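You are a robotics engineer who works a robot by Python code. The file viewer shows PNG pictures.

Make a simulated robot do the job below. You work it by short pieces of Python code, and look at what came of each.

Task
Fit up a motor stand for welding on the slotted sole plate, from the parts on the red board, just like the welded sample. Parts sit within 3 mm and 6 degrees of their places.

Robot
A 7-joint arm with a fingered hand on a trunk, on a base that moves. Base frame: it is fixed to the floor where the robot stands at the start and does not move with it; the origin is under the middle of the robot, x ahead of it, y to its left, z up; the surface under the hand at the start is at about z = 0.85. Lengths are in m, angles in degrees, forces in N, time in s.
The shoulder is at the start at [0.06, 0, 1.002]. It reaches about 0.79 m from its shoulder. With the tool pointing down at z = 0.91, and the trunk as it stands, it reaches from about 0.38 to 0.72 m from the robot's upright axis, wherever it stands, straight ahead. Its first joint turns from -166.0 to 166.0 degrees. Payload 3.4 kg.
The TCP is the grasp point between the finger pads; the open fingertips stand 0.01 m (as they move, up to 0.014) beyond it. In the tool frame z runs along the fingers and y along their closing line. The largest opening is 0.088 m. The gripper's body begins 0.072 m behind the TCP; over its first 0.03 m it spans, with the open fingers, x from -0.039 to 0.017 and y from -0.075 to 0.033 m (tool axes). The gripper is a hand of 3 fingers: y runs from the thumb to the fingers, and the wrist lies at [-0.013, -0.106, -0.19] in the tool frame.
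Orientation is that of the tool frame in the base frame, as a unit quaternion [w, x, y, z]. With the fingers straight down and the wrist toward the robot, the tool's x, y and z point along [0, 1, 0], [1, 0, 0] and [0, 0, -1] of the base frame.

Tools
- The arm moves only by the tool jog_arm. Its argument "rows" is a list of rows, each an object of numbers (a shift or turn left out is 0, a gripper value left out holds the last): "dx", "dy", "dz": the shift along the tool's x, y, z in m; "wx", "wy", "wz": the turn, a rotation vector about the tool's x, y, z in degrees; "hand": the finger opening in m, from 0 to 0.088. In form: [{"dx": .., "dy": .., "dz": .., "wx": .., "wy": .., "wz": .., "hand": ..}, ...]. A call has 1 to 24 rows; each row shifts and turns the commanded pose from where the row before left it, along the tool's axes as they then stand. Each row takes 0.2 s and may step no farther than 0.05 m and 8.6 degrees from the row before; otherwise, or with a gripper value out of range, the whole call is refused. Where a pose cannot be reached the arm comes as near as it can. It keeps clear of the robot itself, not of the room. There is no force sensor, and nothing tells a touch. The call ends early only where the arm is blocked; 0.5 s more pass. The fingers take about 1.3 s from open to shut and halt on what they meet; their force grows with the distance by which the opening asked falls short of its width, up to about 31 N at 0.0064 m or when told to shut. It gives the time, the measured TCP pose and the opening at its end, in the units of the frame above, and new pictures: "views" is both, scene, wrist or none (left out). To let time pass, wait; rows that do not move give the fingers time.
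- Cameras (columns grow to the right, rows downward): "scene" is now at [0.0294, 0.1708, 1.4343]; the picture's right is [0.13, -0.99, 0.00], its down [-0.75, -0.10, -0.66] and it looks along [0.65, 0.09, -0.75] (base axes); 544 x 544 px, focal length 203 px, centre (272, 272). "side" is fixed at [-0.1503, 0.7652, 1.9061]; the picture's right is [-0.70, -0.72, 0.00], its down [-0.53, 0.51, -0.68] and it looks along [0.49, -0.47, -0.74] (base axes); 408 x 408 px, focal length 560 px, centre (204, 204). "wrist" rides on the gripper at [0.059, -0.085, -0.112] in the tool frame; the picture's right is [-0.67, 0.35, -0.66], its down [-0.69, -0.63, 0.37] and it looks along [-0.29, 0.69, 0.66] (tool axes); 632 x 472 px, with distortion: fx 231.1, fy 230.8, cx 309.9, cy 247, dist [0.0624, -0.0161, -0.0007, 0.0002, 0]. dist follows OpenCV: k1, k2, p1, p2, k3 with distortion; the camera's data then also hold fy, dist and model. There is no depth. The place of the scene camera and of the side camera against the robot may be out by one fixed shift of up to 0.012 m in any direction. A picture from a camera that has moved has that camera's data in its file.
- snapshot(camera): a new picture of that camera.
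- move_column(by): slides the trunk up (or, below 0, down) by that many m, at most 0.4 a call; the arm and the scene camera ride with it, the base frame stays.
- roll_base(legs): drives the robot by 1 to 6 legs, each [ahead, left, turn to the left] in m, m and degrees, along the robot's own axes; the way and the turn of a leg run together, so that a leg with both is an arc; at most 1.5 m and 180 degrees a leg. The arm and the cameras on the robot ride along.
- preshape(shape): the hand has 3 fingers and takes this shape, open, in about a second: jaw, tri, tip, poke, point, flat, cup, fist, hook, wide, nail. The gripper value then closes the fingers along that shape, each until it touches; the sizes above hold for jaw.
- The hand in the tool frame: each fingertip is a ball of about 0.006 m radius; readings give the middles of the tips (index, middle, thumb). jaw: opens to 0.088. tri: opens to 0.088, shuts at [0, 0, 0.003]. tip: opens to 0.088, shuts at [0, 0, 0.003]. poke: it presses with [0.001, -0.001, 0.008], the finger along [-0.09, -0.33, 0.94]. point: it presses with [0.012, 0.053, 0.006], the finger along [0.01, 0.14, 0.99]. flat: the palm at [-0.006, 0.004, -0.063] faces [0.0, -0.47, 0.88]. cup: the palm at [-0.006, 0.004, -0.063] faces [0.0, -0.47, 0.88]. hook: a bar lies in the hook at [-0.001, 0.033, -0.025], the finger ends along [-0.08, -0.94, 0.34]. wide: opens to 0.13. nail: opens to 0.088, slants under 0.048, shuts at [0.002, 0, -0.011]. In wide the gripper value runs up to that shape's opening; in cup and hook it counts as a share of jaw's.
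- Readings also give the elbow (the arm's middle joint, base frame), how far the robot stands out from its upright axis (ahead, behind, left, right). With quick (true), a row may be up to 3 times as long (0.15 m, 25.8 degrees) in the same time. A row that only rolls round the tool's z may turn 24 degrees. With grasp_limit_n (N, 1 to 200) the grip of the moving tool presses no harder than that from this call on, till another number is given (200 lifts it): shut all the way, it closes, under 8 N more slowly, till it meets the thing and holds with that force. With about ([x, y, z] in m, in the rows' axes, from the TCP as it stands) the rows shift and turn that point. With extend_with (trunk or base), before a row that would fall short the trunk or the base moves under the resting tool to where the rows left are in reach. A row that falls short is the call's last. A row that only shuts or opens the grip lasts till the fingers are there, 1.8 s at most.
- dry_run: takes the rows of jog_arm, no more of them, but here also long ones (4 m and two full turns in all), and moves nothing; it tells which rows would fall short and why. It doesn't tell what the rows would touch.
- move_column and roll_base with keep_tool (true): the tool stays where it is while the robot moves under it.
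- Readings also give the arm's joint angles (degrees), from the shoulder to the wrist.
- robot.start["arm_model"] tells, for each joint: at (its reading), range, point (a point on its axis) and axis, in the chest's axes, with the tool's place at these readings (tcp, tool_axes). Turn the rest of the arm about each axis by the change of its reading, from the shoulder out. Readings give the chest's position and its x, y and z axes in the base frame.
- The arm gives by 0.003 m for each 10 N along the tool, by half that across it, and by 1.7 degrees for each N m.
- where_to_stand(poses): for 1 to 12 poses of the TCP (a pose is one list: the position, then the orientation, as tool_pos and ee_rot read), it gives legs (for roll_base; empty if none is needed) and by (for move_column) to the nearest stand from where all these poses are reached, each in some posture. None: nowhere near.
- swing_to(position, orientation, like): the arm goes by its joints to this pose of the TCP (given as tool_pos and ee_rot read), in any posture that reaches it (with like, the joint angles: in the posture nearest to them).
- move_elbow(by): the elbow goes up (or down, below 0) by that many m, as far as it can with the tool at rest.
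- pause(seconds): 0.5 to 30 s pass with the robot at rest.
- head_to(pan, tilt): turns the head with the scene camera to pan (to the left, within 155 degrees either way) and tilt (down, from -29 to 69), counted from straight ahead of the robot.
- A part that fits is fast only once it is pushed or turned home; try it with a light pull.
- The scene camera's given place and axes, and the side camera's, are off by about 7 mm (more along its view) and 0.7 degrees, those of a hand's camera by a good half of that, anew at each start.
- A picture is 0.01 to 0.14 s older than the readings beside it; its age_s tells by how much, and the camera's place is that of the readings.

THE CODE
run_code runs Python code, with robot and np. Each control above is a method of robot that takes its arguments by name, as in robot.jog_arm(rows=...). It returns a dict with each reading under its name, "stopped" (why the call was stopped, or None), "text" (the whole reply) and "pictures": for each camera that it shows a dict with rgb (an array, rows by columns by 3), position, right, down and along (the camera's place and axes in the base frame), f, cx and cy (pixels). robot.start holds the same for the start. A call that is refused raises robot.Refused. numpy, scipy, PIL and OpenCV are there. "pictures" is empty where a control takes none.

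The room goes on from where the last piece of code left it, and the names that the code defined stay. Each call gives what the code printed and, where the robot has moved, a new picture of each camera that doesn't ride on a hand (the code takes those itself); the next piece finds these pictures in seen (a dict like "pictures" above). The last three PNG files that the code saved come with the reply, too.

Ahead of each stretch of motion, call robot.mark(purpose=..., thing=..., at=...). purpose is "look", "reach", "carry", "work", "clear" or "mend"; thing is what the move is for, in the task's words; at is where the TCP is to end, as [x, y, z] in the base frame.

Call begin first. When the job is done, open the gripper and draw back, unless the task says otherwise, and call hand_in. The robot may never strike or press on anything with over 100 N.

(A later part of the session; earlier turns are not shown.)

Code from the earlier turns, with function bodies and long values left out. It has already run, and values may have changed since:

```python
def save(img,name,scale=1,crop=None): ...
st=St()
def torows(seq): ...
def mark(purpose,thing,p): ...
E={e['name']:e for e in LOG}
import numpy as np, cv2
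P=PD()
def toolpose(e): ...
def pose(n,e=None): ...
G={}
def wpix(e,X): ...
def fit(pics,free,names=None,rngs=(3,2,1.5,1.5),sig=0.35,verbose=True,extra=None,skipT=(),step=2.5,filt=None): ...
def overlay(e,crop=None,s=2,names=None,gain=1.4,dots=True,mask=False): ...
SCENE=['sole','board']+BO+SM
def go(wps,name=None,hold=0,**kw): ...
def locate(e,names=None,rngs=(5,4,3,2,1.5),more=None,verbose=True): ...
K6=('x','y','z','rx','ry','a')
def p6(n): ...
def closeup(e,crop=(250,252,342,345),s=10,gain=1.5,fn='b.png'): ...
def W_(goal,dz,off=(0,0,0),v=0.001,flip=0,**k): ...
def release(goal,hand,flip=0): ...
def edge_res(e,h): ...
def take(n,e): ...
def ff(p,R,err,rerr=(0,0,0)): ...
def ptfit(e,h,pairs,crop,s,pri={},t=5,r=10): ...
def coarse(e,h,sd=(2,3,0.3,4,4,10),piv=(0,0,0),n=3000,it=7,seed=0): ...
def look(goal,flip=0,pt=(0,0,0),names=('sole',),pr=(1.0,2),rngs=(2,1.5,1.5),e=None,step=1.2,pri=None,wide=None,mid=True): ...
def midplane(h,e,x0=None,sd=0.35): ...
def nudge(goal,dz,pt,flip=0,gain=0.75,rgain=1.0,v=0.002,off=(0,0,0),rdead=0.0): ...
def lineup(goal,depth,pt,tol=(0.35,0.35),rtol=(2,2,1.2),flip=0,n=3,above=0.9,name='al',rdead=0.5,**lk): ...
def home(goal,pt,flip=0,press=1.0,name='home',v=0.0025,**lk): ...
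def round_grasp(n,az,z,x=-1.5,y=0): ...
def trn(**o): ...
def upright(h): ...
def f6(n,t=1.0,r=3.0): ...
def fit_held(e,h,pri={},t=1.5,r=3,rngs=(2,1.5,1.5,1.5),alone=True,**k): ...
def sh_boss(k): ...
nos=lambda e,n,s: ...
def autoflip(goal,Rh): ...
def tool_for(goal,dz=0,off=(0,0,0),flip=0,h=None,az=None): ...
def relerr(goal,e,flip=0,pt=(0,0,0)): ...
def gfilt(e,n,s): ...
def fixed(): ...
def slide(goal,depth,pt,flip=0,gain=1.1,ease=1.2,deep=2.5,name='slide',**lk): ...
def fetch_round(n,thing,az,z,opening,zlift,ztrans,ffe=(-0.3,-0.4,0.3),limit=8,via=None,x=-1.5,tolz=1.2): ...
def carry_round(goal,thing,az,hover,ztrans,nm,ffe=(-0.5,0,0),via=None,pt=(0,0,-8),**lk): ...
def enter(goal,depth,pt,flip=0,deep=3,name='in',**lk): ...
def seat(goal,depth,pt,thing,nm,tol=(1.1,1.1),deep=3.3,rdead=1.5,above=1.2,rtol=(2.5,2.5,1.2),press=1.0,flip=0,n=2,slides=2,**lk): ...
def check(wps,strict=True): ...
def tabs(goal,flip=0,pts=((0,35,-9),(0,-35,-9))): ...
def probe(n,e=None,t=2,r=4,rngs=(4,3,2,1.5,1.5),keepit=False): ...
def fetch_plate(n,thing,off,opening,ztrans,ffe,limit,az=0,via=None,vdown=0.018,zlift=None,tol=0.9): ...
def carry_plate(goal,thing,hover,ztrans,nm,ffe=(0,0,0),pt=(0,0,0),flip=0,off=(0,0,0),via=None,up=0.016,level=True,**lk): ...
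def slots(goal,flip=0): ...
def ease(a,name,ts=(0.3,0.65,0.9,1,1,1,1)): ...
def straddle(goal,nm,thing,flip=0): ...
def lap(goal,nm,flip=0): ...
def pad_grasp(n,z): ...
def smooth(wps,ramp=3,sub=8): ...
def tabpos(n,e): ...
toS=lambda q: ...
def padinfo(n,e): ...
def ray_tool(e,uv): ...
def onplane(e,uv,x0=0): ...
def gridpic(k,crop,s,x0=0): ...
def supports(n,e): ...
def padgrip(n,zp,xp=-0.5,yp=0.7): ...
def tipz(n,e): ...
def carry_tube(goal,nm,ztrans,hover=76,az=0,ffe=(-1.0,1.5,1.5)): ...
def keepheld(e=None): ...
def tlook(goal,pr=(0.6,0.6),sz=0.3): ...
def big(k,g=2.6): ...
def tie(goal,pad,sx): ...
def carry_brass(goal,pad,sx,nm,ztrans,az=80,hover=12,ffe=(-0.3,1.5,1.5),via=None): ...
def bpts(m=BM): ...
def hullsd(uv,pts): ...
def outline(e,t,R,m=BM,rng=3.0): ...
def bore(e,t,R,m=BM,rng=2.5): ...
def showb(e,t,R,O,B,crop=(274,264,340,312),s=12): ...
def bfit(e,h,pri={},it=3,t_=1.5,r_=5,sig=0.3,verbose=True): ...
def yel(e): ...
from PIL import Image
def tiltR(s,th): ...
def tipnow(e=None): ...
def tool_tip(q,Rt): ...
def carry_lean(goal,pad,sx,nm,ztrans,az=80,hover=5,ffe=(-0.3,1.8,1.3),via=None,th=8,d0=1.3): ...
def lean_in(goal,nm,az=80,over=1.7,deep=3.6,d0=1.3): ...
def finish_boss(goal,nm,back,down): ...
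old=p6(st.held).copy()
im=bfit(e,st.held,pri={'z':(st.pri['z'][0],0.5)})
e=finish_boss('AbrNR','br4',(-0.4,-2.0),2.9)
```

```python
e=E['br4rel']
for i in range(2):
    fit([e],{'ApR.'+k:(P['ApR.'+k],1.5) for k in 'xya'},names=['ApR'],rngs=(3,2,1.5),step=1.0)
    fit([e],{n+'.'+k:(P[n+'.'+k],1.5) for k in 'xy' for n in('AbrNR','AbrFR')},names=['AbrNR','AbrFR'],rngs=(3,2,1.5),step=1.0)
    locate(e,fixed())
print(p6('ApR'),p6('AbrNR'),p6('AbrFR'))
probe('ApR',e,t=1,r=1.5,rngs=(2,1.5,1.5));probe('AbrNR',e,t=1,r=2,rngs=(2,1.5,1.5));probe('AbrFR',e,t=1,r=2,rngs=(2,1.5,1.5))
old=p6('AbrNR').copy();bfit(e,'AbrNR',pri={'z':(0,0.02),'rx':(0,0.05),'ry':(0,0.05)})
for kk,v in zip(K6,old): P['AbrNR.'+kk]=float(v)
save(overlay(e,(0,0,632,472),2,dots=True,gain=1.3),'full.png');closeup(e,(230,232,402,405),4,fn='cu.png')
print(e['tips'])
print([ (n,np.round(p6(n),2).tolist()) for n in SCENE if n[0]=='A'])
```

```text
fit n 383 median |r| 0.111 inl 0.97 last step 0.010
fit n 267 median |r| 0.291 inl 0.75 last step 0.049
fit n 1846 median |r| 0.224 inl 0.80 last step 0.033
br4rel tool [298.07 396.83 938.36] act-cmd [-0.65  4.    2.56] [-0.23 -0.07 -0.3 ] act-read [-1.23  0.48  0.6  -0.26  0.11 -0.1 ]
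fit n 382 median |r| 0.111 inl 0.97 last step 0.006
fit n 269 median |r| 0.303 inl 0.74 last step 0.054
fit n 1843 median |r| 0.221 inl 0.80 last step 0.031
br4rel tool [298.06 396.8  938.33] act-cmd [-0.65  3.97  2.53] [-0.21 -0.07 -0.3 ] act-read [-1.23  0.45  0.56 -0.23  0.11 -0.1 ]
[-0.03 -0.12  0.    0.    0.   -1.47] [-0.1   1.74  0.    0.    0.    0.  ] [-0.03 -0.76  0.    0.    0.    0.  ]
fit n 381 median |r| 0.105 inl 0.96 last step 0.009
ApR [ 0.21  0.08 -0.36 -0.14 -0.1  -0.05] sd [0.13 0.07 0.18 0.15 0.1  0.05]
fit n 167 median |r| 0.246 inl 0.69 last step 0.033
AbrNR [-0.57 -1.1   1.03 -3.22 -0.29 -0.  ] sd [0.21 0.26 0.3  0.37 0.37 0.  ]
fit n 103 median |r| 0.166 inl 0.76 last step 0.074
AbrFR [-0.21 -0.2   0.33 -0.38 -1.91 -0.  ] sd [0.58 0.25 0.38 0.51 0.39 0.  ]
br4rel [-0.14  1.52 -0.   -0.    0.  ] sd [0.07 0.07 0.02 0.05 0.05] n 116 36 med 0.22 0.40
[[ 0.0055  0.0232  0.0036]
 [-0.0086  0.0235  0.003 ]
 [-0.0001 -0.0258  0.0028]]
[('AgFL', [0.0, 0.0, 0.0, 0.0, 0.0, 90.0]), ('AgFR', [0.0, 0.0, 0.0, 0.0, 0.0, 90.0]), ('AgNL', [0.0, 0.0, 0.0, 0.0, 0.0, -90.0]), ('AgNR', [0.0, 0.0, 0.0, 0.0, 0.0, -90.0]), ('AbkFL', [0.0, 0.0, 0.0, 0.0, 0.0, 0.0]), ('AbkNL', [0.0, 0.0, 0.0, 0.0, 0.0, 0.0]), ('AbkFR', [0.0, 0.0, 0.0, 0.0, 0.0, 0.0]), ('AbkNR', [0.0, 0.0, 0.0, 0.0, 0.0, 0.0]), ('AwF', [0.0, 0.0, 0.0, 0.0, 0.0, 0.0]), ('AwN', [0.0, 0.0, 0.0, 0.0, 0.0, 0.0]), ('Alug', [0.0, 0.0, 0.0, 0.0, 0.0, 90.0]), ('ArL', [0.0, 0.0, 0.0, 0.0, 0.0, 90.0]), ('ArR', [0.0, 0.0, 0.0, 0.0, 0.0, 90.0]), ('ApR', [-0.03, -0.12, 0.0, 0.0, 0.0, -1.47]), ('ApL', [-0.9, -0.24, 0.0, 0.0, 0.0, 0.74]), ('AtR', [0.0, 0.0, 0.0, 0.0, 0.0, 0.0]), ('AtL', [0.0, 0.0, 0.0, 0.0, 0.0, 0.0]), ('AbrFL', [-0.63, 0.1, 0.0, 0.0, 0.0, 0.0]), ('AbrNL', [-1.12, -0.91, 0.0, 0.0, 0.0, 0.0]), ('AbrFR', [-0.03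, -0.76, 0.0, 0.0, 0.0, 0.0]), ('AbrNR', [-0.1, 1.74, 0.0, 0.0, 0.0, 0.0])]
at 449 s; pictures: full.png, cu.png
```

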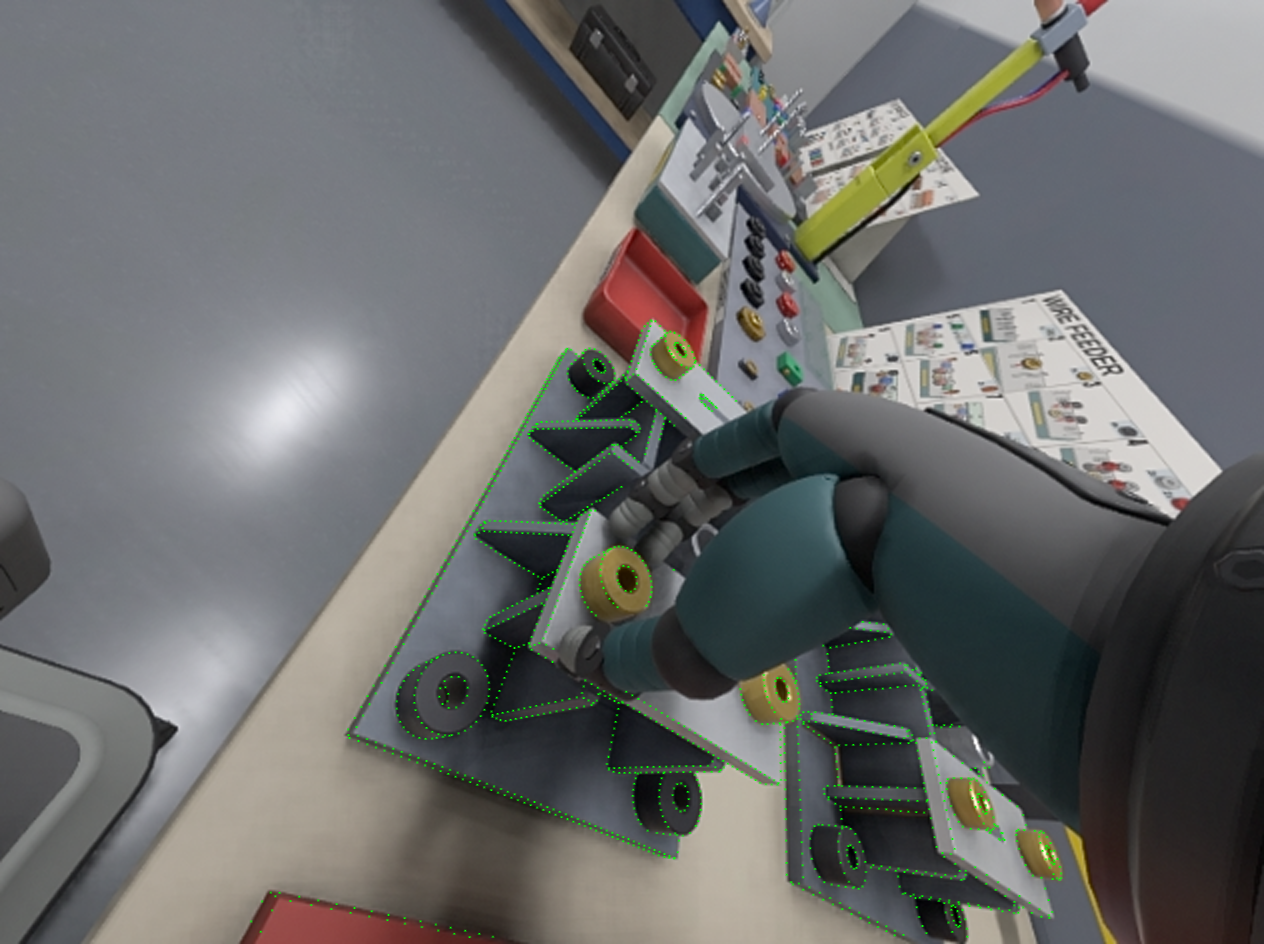

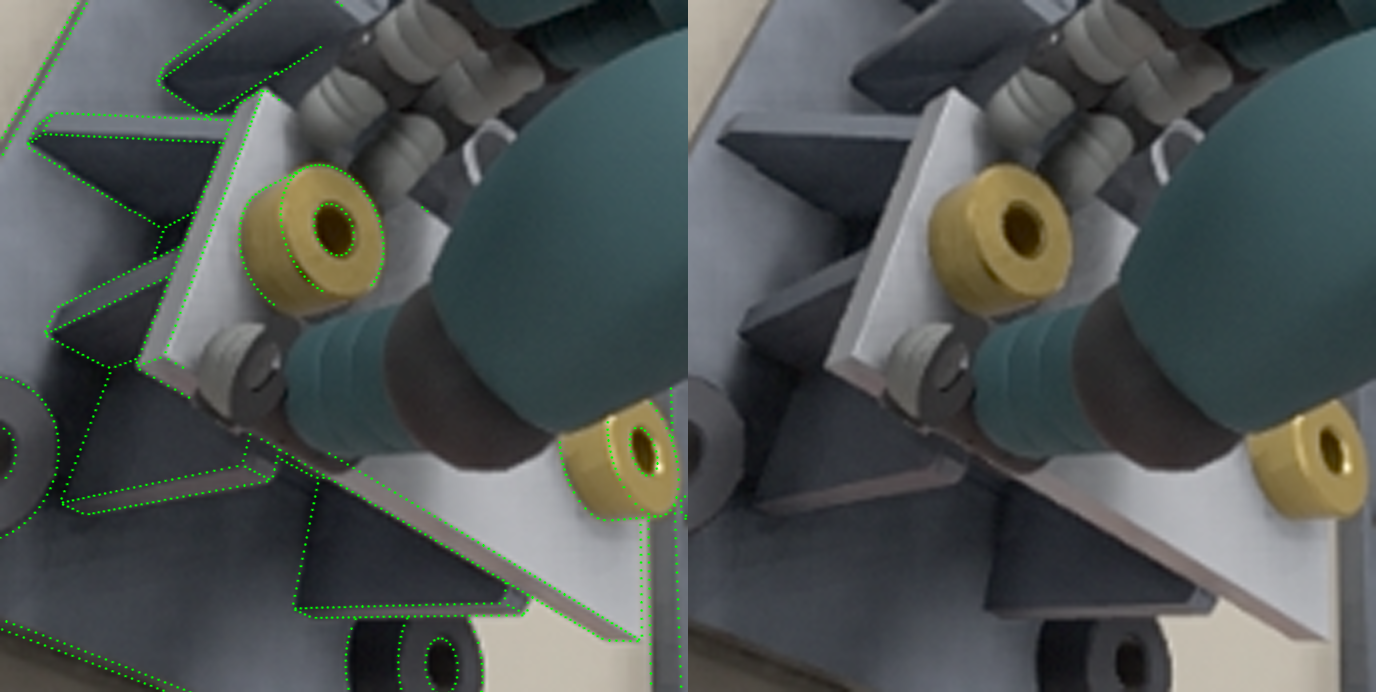

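```python
e=E['br4rel'];p,R=toolpose(e)
pts=np.array([pose(n)[0]+[0,0,10] for n in SCENE if n[0]=='A']+[pose('Alug')[0]+[0,0,90]])
ims=[]
for tp in [(360,440,1040),(400,450,1050),(420,450,1060),(380,400,1060)]:
    uv=wpix(e,pts-(np.array(tp)-p));im=np.ascontiguousarray(np.clip(e['img'],0,255).astype(np.uint8))
    for u in uv: cv2.circle(im,(int(u[0]),int(u[1])),3,(255,0,255),-1)
    ims.append(im)
    print(tp,robot.dry_run(rows=torows([(np.array([st.p[0],st.p[1],0.98]),st.R,0.034),(np.array(tp)/1000,st.R,0.05)]))['text'].split('\n')[0])
save(np.vstack([np.hstack(ims[:2]),np.hstack(ims[2:])]),'b.png')
```

```text
(360, 440, 1040) every row is in reach
(400, 450, 1050) every row is in reach
(420, 450, 1060) every row is in reach
(380, 400, 1060) every row is in reach
at 449 s; pictures: scene, side, b.png
```

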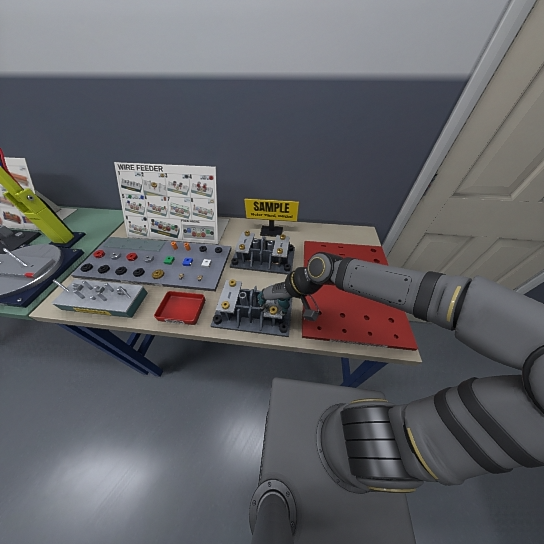

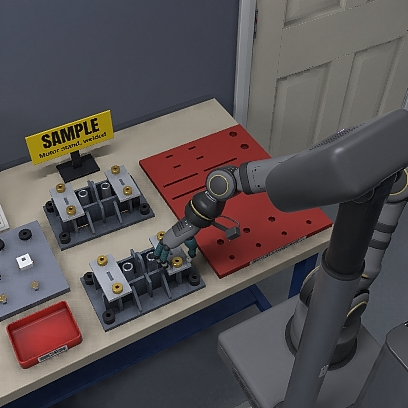

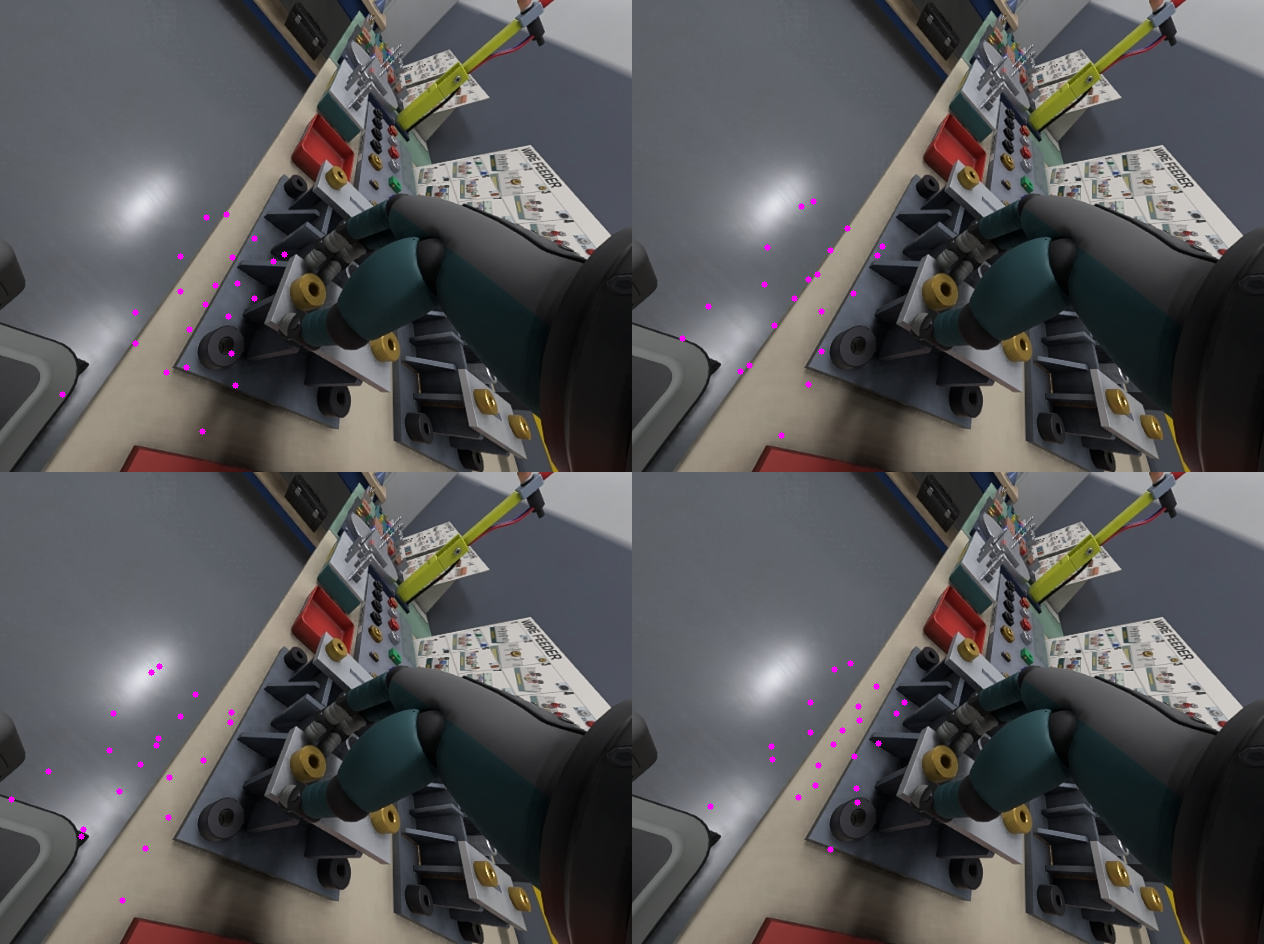

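```python
wp=[dict(p=st.p+[0,0,0.022],v=0.011),dict(p=[st.p[0],st.p[1],0.995],v=0.03,r=0.03),dict(p=[0.395,0.42,1.065],hand=0.06,v=0.04)]
check(wp);mark('clear','motor stand',np.array([0.395,0.42,1.065]))
e=go(wp,'final',hold=3)
locate(e,['sole','smp','board']+[n for n in SCENE if n[0]=='S'],rngs=(6,4,3,2,1.5));locate(e,fixed(),rngs=(2,1.5,1.5))
save(overlay(e,(0,150,330,472),4,dots=True,gain=1.4),'full.png');save(overlay(e,(0,150,330,472),4,dots=False,gain=1.4),'raw.png')
```

```text
7 rows: every row is in reach
t 451.4 meas [0.3967 0.422  1.066 ] meas-cmd mm [1.7 2.  1. ] rot [-0.03 -0.05 -0.17] gap 0.0616 q [-131.5, -21.4, -97.0, 91.5, 9.1, 61.4, -52.9] chest z 1.003 stopped None
fit n 964 median |r| 0.168 inl 0.84 last step 0.052
final tool [ 395.7   422.93 1065.47] act-cmd [0.7  2.93 0.47] [-0.1   0.09 -0.15] act-read [-1.05 -0.69 -0.24 -0.04  0.17  0.06]
fit n 2168 median |r| 0.219 inl 0.77 last step 0.015
final tool [ 395.62  423.62 1065.73] act-cmd [0.62 3.62 0.73] [-0.27  0.11 -0.22] act-read [-1.13 -0.    0.01 -0.22  0.18 -0.01]
at 451 s; pictures: scene, side, full.png, raw.png
```

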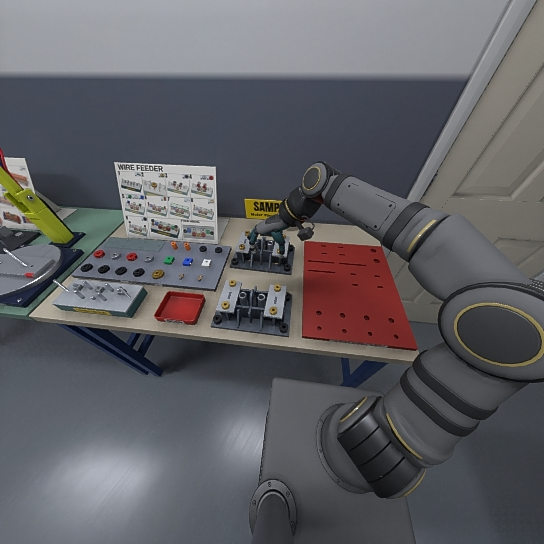

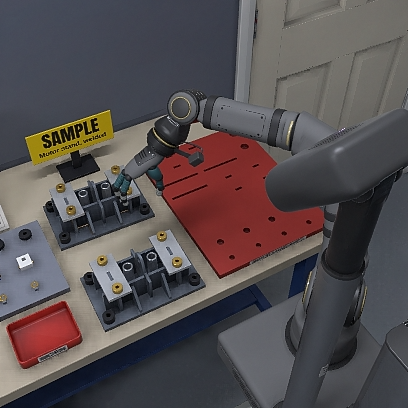

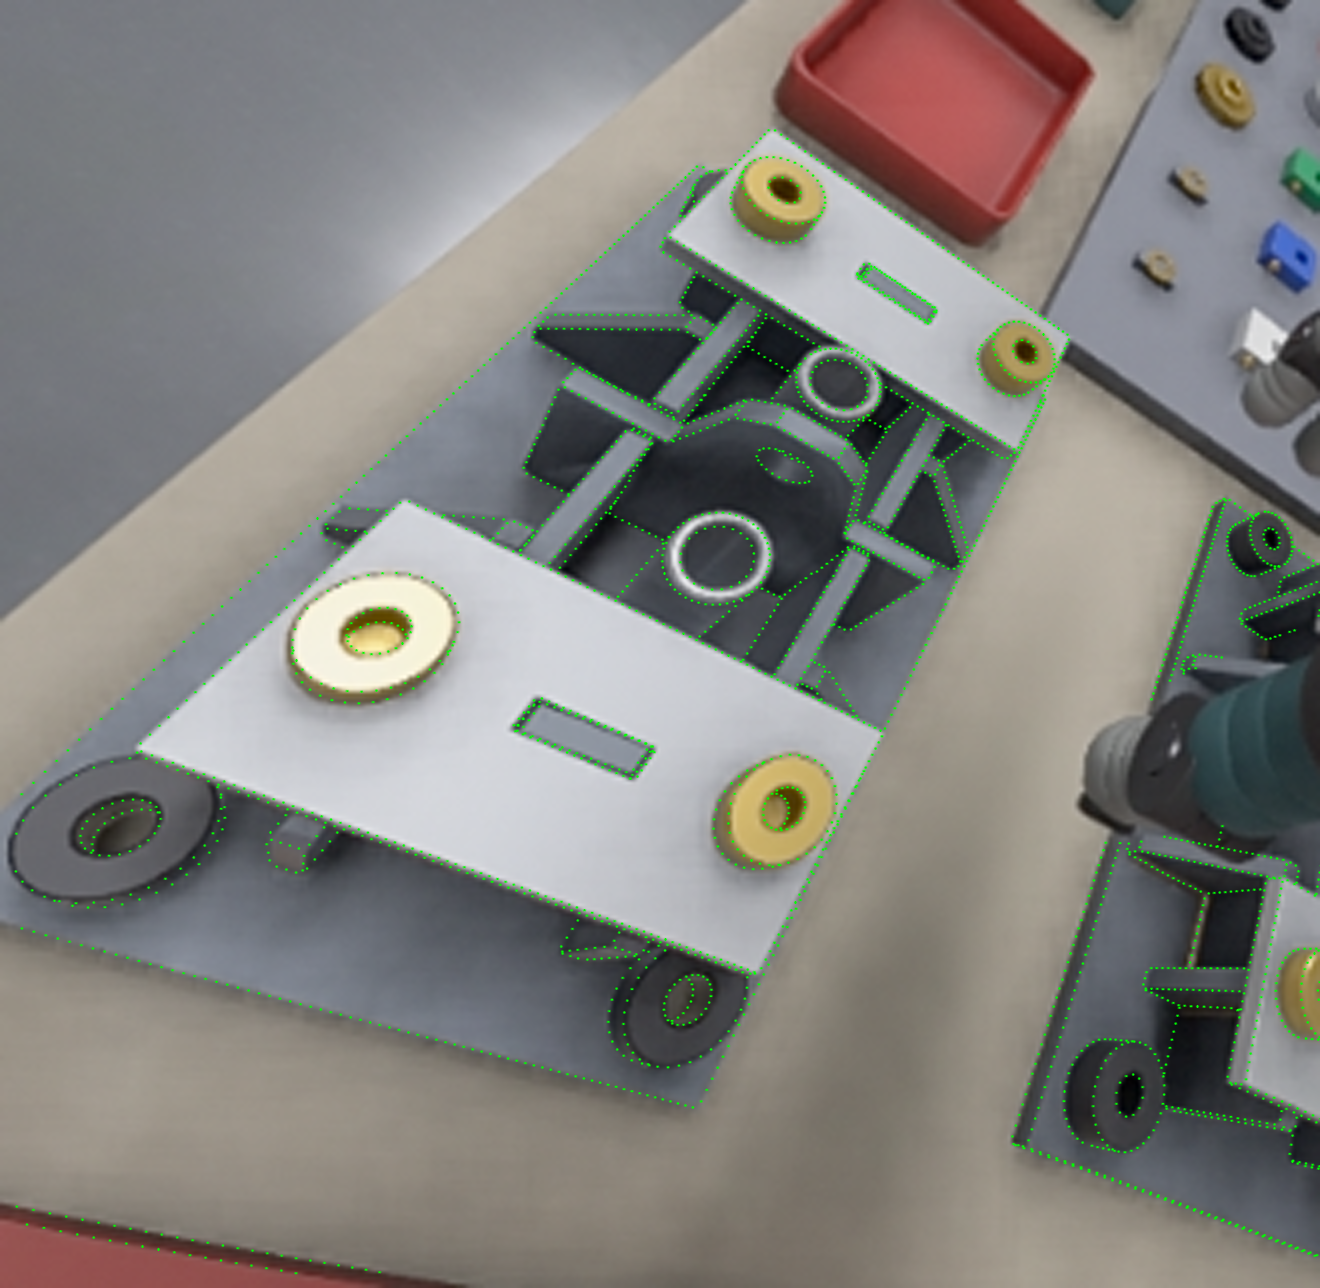

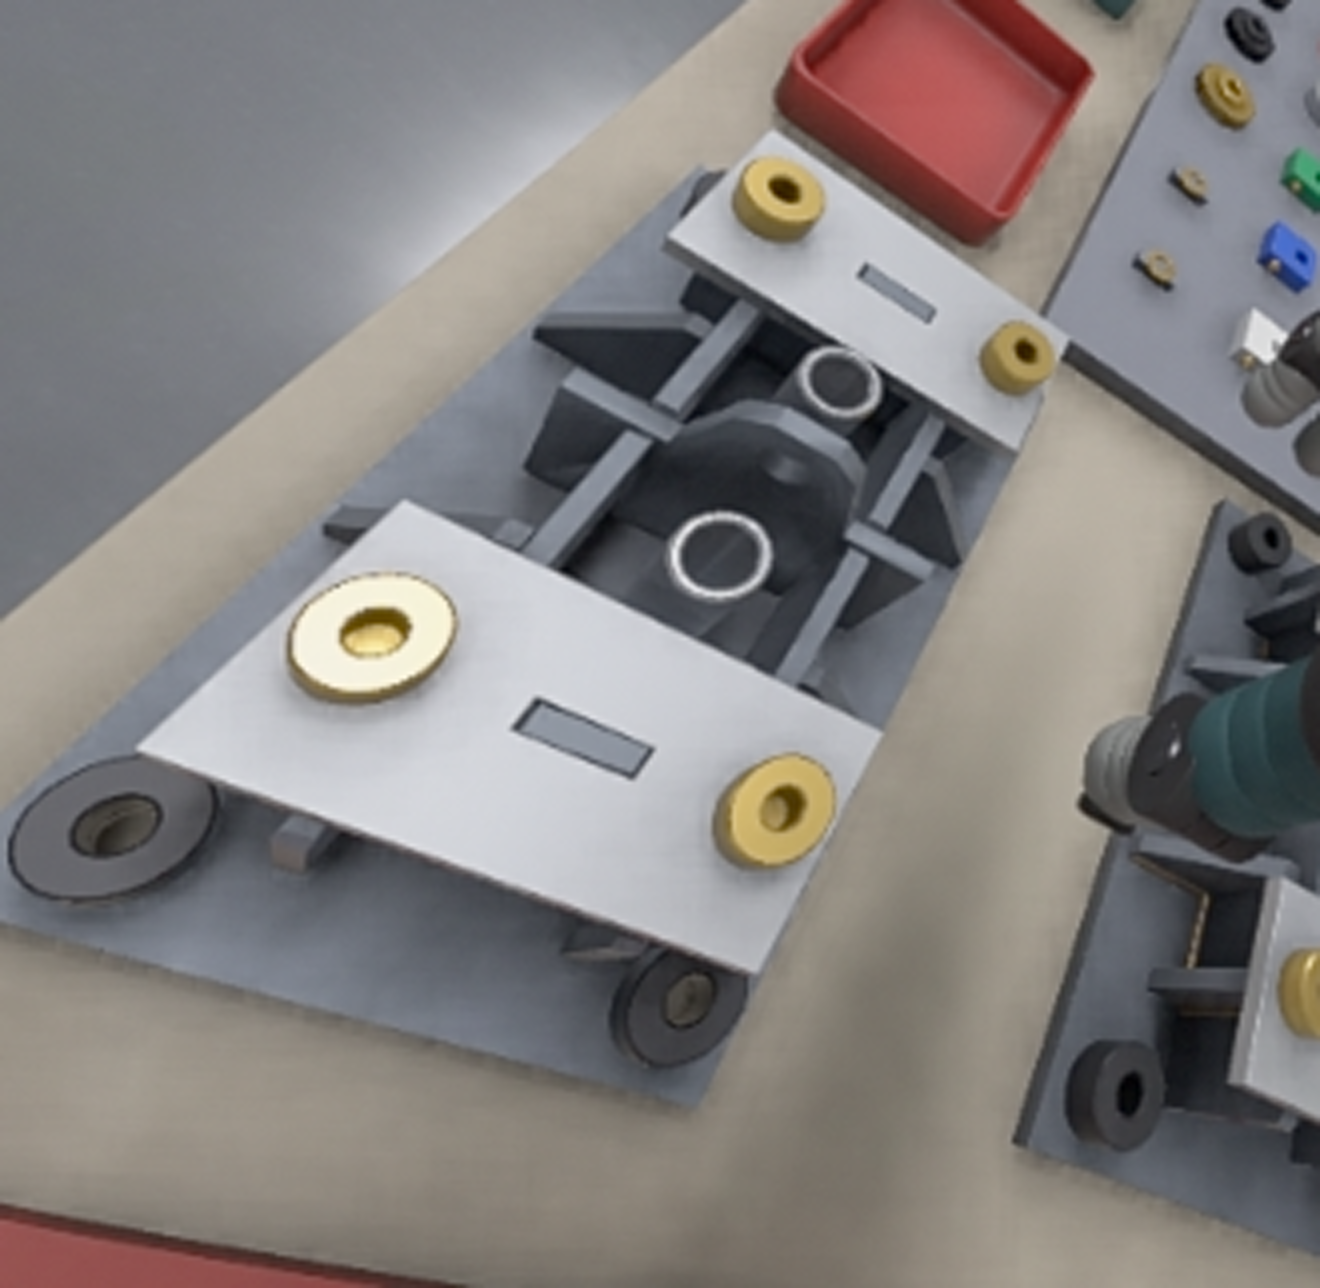

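```python
nom={n:(np.array([0,0,0,0,0,P[n+'.a']]) if n[:2] in('Ag','Aw','Al','Ar') else np.zeros(6)) for n in SCENE if n[0]=='A'}
def views(n):
    if n in('ApR','AbrNR','AbrFR'): return ['final','br4rel']
    if n in('ApL','AbrNL','AbrFL'): return ['final','br4rel','br4hov','br3rel','br3hov','br2rel']
    return ['final','br4rel','br4hov','br3rel','br3hov','br2rel','br2hov','br1rel']
import io,contextlib
for n in nom:
    old={k:P[n+'.'+k] for k in K6}
    try:
        with contextlib.redirect_stdout(io.StringIO()) as b:
            fit([E[k] for k in views(n)],f6(n,2,4),names=[n],rngs=(3,2,1.5,1.5),step=1.0)
        x=np.array([P[n+'.'+k] for k in K6])-nom[n]
        print('%-6s'%n,np.round(x,1),'|d| %.1f'%np.linalg.norm(x[:3]),'sd',np.round([G['sd'][n+'.'+k] for k in K6],1),b.getvalue().strip()[:34])
    except Exception as ex: print(n,'ERR',ex)
    for k in K6: P[n+'.'+k]=old[k]
s=robot.snapshot(camera='side')['pictures']['side']['rgb'];save(s,'side.png',6,(35,150,225,340))
s=robot.snapshot(camera='scene')['pictures']['scene']['rgb'];save(s,'scene.png',6,(195,215,425,360))
```

```text
AgFL   [ 0.4 -0.4  0.2 -0.4  0.1  0.5] |d| 0.6 sd [0.2 0.2 0.3 0.4 0.2 0.6] fit n 171 median |r| 0.173 inl 0.7
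AgFR   [ 0.   0.1  0.   0.3 -0.1 -1.5] |d| 0.1 sd [1.6 1.3 1.9 2.  1.7 2.8] fit n 22 median |r| 0.135 inl 0.64
AgNL   [-0.3  0.2  0.2 -0.2  0.2 -0.2] |d| 0.4 sd [0.  0.  0.  0.1 0.1 0.1] fit n 1142 median |r| 0.158 inl 0.
AgNR   [-0.3  0.4  0.6 -0.  -0.1 -0.5] |d| 0.8 sd [0.  0.  0.1 0.1 0.1 0.2] fit n 397 median |r| 0.108 inl 0.8
AbkFL  [ 0.2  1.8 -1.8 -3.7  4.5  0. ] |d| 2.5 sd [0.5 1.1 0.8 1.2 1.4 0. ] fit n 42 median |r| 0.149 inl 0.81
AbkNL  [ 0.4 -0.5 -0.1 -2.  -0.6  0. ] |d| 0.6 sd [0.  0.1 0.1 0.2 0.2 0. ] fit n 783 median |r| 0.177 inl 0.8
AbkFR  [0.1 0.2 0.2 0.5 0.7 0. ] |d| 0.3 sd [0.1 0.  0.1 0.2 0.2 0. ] fit n 688 median |r| 0.206 inl 0.7
AbkNR  [-0.7 -0.2  0.9 -0.2  0.4 -0. ] |d| 1.1 sd [0.  0.  0.1 0.1 0.1 0. ] fit n 1011 median |r| 0.318 inl 0.
AwF    [ 0.1 -0.1 -0.  -0.1 -0.   0.2] |d| 0.2 sd [0. 0. 0. 0. 0. 0.] fit n 1446 median |r| 0.103 inl 0.
AwN    [-0.  -0.1  0.  -0.   0.   0.3] |d| 0.1 sd [0. 0. 0. 0. 0. 0.] fit n 1932 median |r| 0.175 inl 0.
Alug   [-0.2 -0.4 -0.1 -0.1  0.1 -0.1] |d| 0.4 sd [0. 0. 0. 0. 0. 0.] fit n 2827 median |r| 0.183 inl 0.
ArL    [-0.5 -0.5  0.4  0.7 -0.3 -0.7] |d| 0.8 sd [0.1 0.1 0.1 0.1 0.1 0.1] fit n 752 median |r| 0.208 inl 0.7
ArR    [ 0.8  0.3  1.2  1.1 -0.9 -0.4] |d| 1.5 sd [0.1 0.1 0.1 0.  0.1 0.1] fit n 563 median |r| 0.155 inl 0.7
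ApR    [-0.  -0.1 -0.1  0.1  0.  -1.5] |d| 0.2 sd [0.  0.  0.  0.1 0.  0. ] fit n 853 median |r| 0.151 inl 0.8
ApL    [-0.8 -0.2 -0.2  0.   0.   0.7] |d| 0.9 sd [0. 0. 0. 0. 0. 0.] fit n 1692 median |r| 0.098 inl 0.
AtR    [ 0.4  0.1  0.7 -0.3 -0.1 -0. ] |d| 0.8 sd [0.1 0.  0.  0.  0.1 0. ] fit n 578 median |r| 0.188 inl 0.7
AtL    [ 0.3  0.7 -0.   0.  -0.3 -0. ] |d| 0.8 sd [0.1 0.1 0.  0.  0.1 0. ] fit n 941 median |r| 0.207 inl 0.8
AbrFL  [-0.3  0.4 -0.1  1.  -1.2 -0. ] |d| 0.5 sd [0.1 0.1 0.  0.3 0.3 0. ] fit n 423 median |r| 0.154 inl 0.8
AbrNL  [-1.  -0.7  0.1  1.4 -0.7 -0. ] |d| 1.2 sd [0.  0.1 0.  0.2 0.2 0. ] fit n 721 median |r| 0.179 inl 0.8
AbrFR  [-0.1 -1.2  0.  -4.  -1.1  0. ] |d| 1.2 sd [0.1 0.1 0.1 0.3 0.3 0. ] fit n 241 median |r| 0.286 inl 0.7
AbrNR  [-0.1  1.   0.4 -3.9 -0.6 -0. ] |d| 1.1 sd [0.  0.  0.1 0.2 0.3 0. ] fit n 305 median |r| 0.310 inl 0.6
at 451 s; pictures: side.png, scene.png
```

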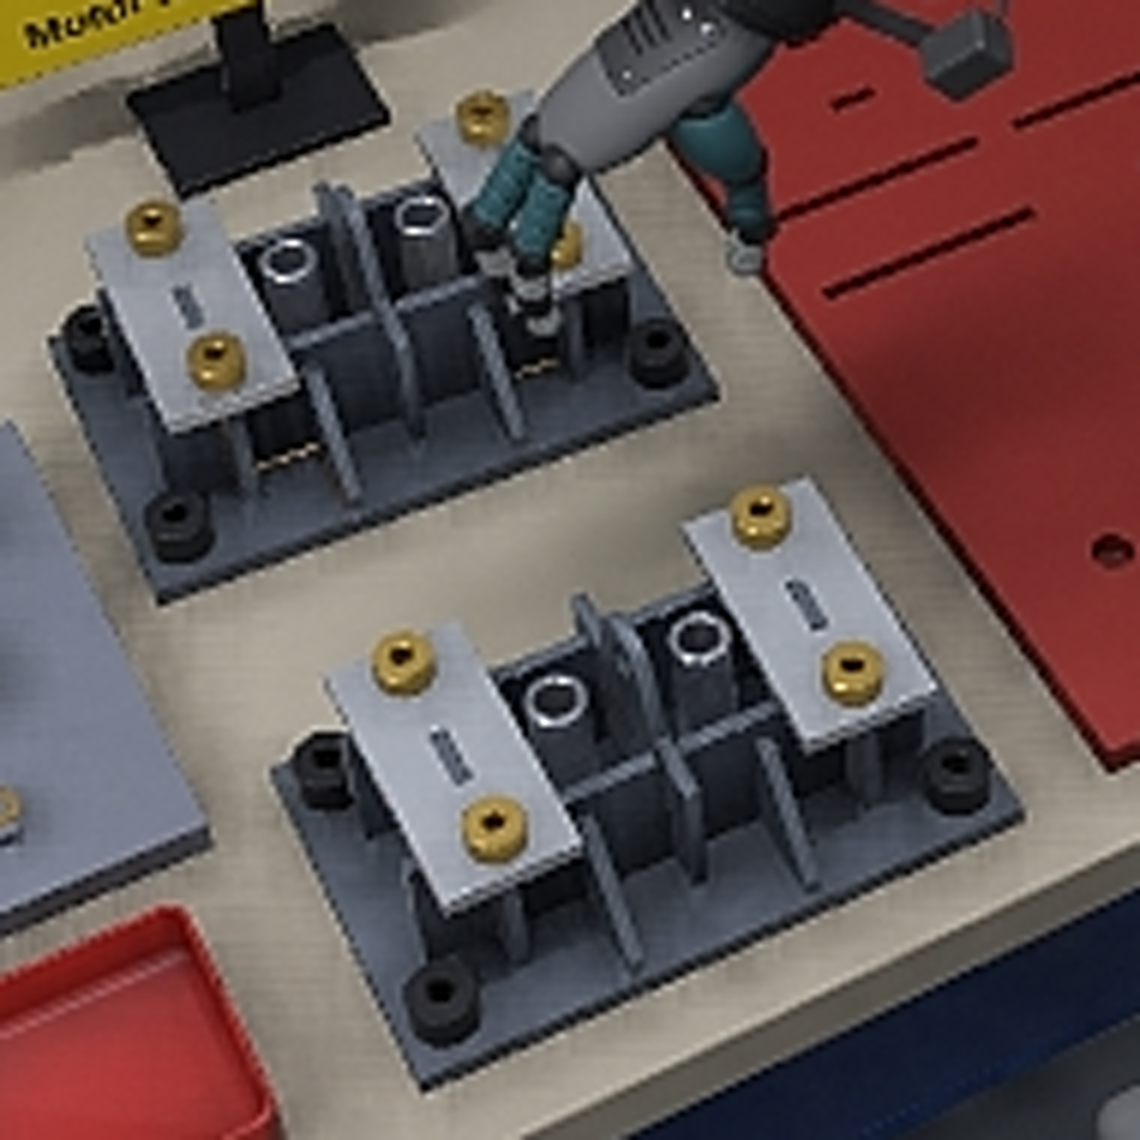

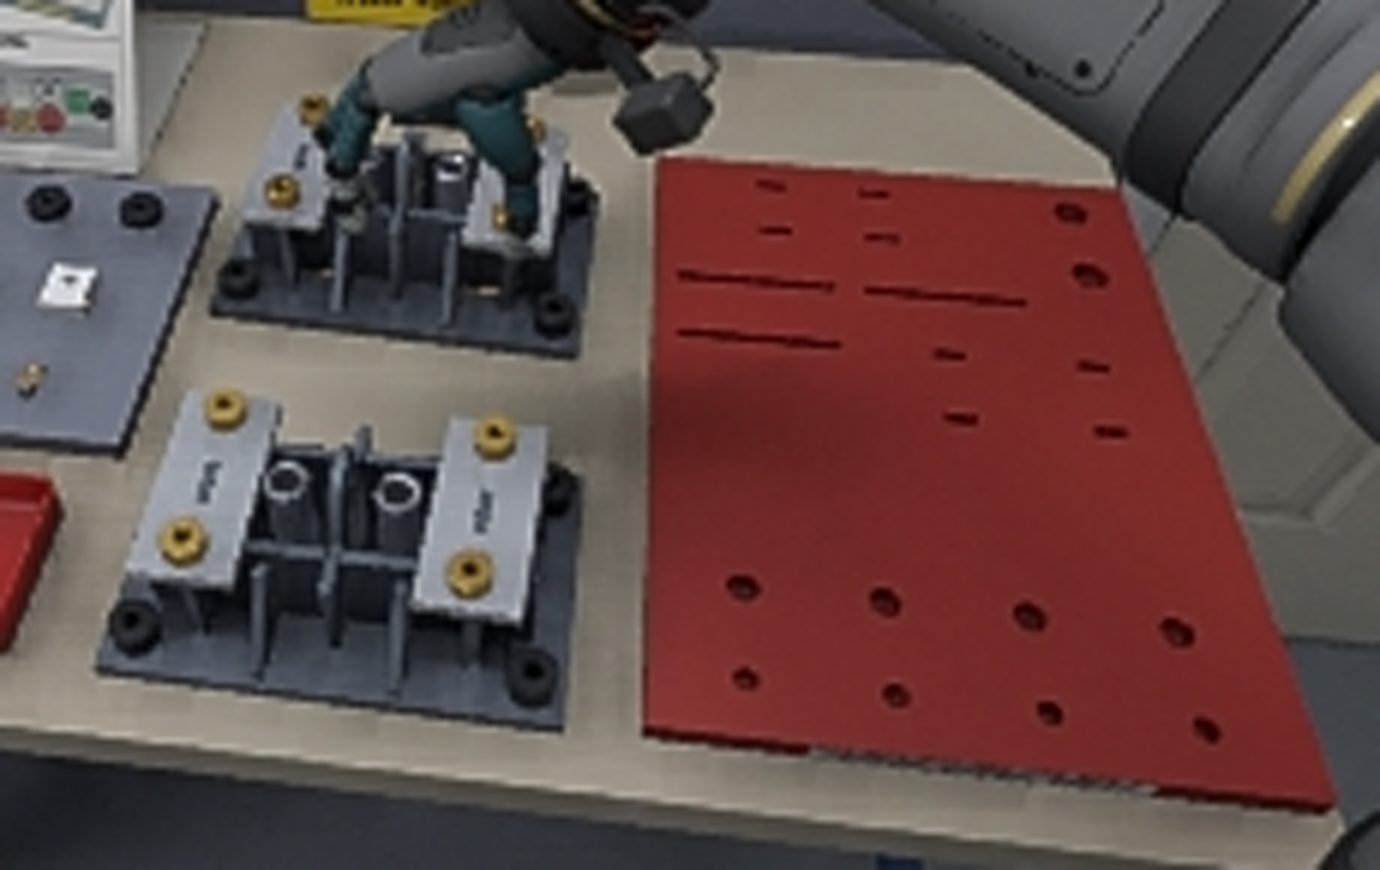

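```python
for n in ['AbkFL','AgFR']:
    c=0
    for k in list(E)[::-1]:
        e=E[k]
        if n not in e.get('scene',[]) or 'err' not in e: continue
        old={kk:P[n+'.'+kk] for kk in K6}
        try:
            with contextlib.redirect_stdout(io.StringIO()) as b:
                fit([e],f6(n,1.0,2),names=[n],rngs=(2,1.5,1.5),step=1.0)
            m=int(b.getvalue().split()[2]);x=np.array([P[n+'.'+kk] for kk in K6])-nom[n]
            if m>55: print(n,k,m,np.round(x,1));c+=1
        except Exception as ex: pass
        for kk in K6: P[n+'.'+kk]=old[kk]
        if c>=4: break
```

```text
AbkFL t1home 96 [ 0.1 -0.6 -0.  -0.9 -0.3 -0. ]
AbkFL t1in_2 94 [ 0.2 -0.6 -0.1 -1.3 -0.3 -0. ]
AbkFL t1hop 92 [ 0.3 -0.5 -0.3 -0.9 -0.2  0. ]
AbkFL t1in 93 [ 0.3 -0.7 -0.3 -1.8  0.  -0. ]
AgFR p1wait 57 [ 0.3 -0.4 -0.9 -4.7 -1.6  6.5]
AgFR p1up 58 [ 0.2 -0.4 -0.9 -4.7 -1.3  6.4]
AgFR p1grip 58 [ 0.3 -0.5 -1.  -4.5 -1.3  6.2]
AgFR p1pre 58 [ 0.3 -0.4 -0.9 -4.3 -1.2  5.9]
at 451 s; pictures: none, as the robot has not moved
```

```python
t=pose('AgFR')[0];print(t)
ims=[]
ks=['final','br3dn','br3hov','p1wait','p1pre']+[k for k in E if k.startswith('t0') or k.startswith('t2')][:1]
print([k for k in E][-60:])
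for k in ks:
    e=E[k];u=wpix(e,np.array([t+[0,0,20]]))[0];x,y=int(u[0]),int(u[1]);x=min(max(x,36),595);y=min(max(y,36),435);crop=(x-36,y-36,x+36,y+36)
    ims.append(np.vstack([overlay(e,crop,5,dots=True,gain=2.0),overlay(e,crop,5,dots=False,gain=2.0)]))
save(np.hstack(ims),'b.png')
```

```text
[392.6194 428.7237 860.228 ]
['p2hov', 'p2wide', 'p2astride', 'p2grip_2', 'p2hov_2', 'p2free', 'p2pre_2', 'p2low', 'p2grip_3', 'p2hov_3', 'p2down', 'p2sq', 'p2grip_4', 'p2hov_4', 'p2in', 'p2home', 't2pre', 't2grip', 't2hov', 't2low', 't2al', 't2in', 't2home', 't1pre', 't1grip', 't1hov', 't1low', 't1al', 't1in', 't1hop', 't1in_2', 't1home', 'br1pre', 'br1grip', 'br1hov', 'br1al', 'br1al_2', 'br1in', 'br1home', 'br1sl', 'br1sl_2', 'br1bk', 'br1rel', 'br2pre', 'br2grip', 'br2hov', 'br2in', 'br2rel', 'br3pre', 'br3grip', 'br3hov', 'br3in', 'br3dn', 'br3rel', 'br4pre', 'br4grip', 'br4hov', 'br4in', 'br4rel', 'final']
at 451 s; pictures: none, as the robot has not moved
```

```python
import os
A=np.hstack(ims);print(A.shape,A.dtype,os.getcwd())
Image.fromarray(np.vstack([np.hstack(ims[:3]),np.hstack(ims[3:6])])).save('gus.png')
```

```text
(720, 2160, 3) uint8 /workdir/runs/start0
at 451 s; pictures: gus.png
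```

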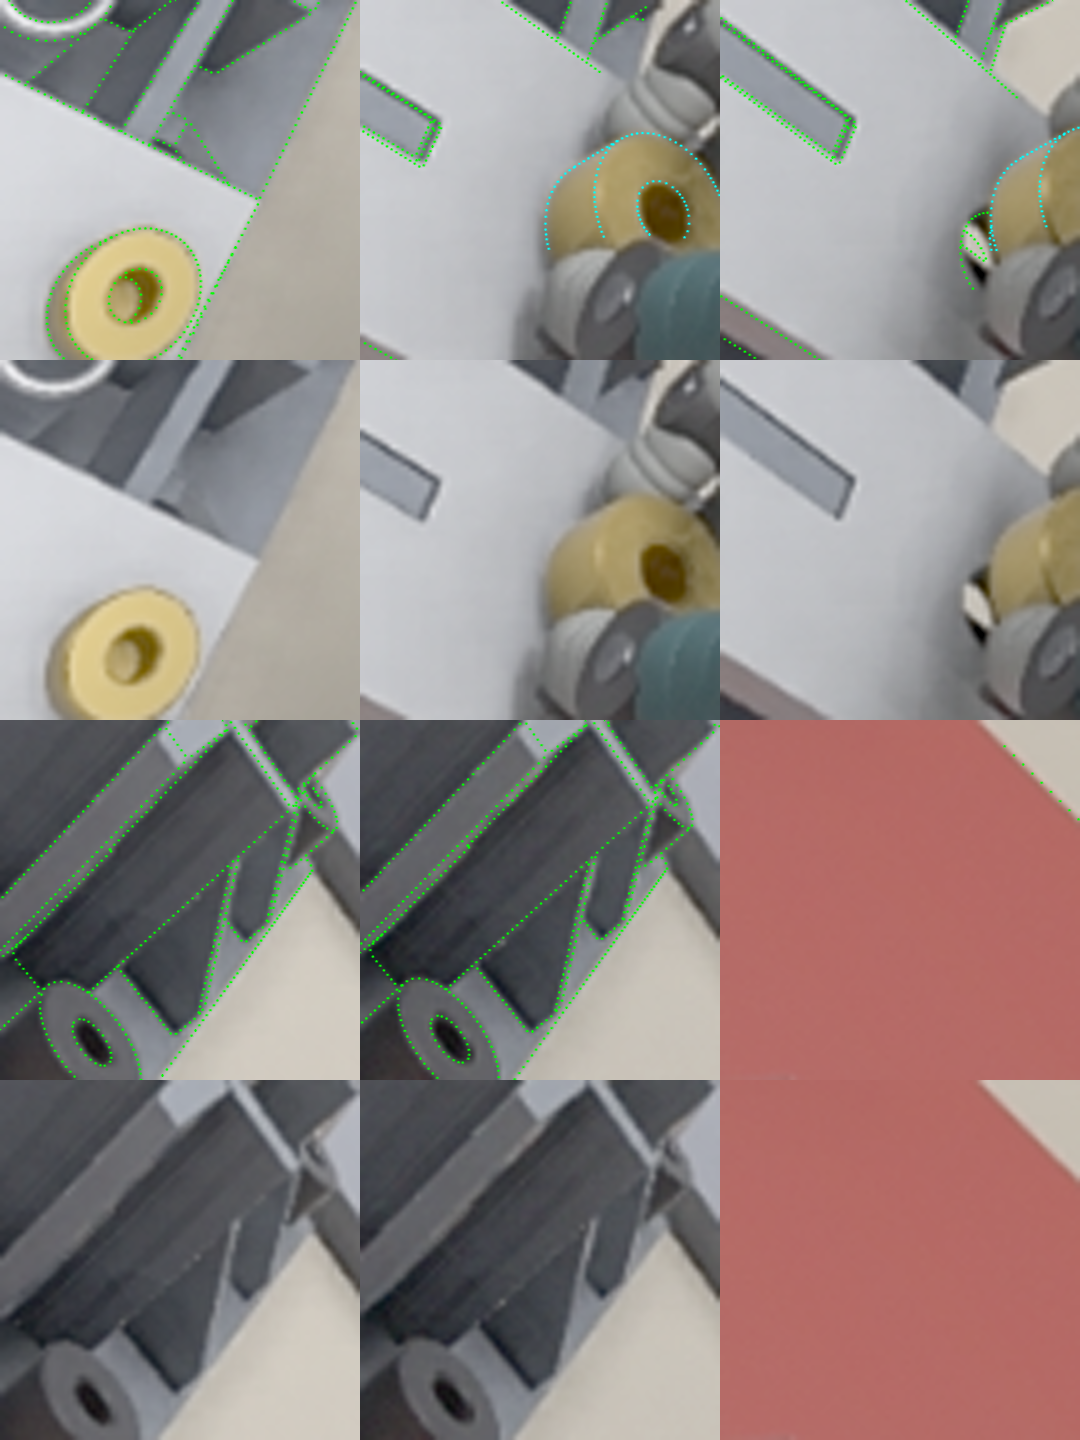

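```python
n='AgFR';ks=[k for k in E if 'ArR' in E[k].get('scene',[]) and 'err' in E[k]]
good=[]
for k in ks:
    old={kk:P[n+'.'+kk] for kk in K6}
    try:
        with contextlib.redirect_stdout(io.StringIO()) as b: fit([E[k]],f6(n,0.01,0.01),names=[n],rngs=(1.5,),step=1.0)
        m=int(b.getvalue().split()[2])
        if m>=15: good.append((k,m))
    except Exception: pass
    for kk in K6: P[n+'.'+kk]=old[kk]
print(good)
old={kk:P[n+'.'+kk] for kk in K6}
fit([E[k] for k,m in good],f6(n,2,4),names=[n],rngs=(1.5,1.5,1.5),step=1.0)
print(np.round(np.array([P[n+'.'+kk] for kk in K6])-nom[n],2),np.round([G['sd'][n+'.'+k] for k in K6],2))
for kk in K6: P[n+'.'+kk]=old[kk]
```

```text
[('p1pre', 67), ('p1grip', 68), ('p1up', 68), ('p1wait', 68), ('t2hov', 28), ('final', 23)]
fit n 303 median |r| 0.112 inl 0.93 last step 0.270
[ 0.14 -2.85 -0.01 -6.22 -1.76  8.45] [0.09 0.28 0.13 0.4  0.16 0.48]
at 451 s; pictures: none, as the robot has not moved
```

```python
n='AgFR';t=pose(n)[0];old={kk:P[n+'.'+kk] for kk in K6};alt=nom[n]+np.array([0.14,-2.85,-0.01,-6.22,-1.76,8.45])
rows=[]
for k,zc,hw in [('p1wait',12,20),('t2hov',30,20),('final',30,20)]:
    e=E[k];u=wpix(e,np.array([t+[3,0,zc]]))[0];x,y=int(u[0]),int(u[1]);crop=(x-hw,y-hw,x+hw,y+hw)
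    a=overlay(e,crop,12,dots=True,gain=2.0);r=overlay(e,crop,12,dots=False,gain=2.0)
    for kk,v in zip(K6,alt): P[n+'.'+kk]=float(v)
    b=overlay(e,crop,12,dots=True,gain=2.0)
    for kk in K6: P[n+'.'+kk]=old[kk]
    r=r.astype(float);lo,hi=np.percentile(r,[1,70]);r=np.clip((r-lo)/(hi-lo)*230,0,255).astype(np.uint8)
    rows.append(np.hstack([a,r,b]))
Image.fromarray(np.vstack(rows)).save('gus2.png')
print({k:round(v,1) for k,v in P.items() if k.startswith('g.')})
```

```text
{'g.a': 17.9, 'g.b': 19.9, 'g.h': 49.8, 'g.tw': 18, 'g.td': 9, 'g.tc': 0.3, 'g.tcz': 0.3, 'g.top': 5.7, 'g.toe': 7.9, 'g.ch': 0.3}
at 451 s; pictures: gus2.png
```

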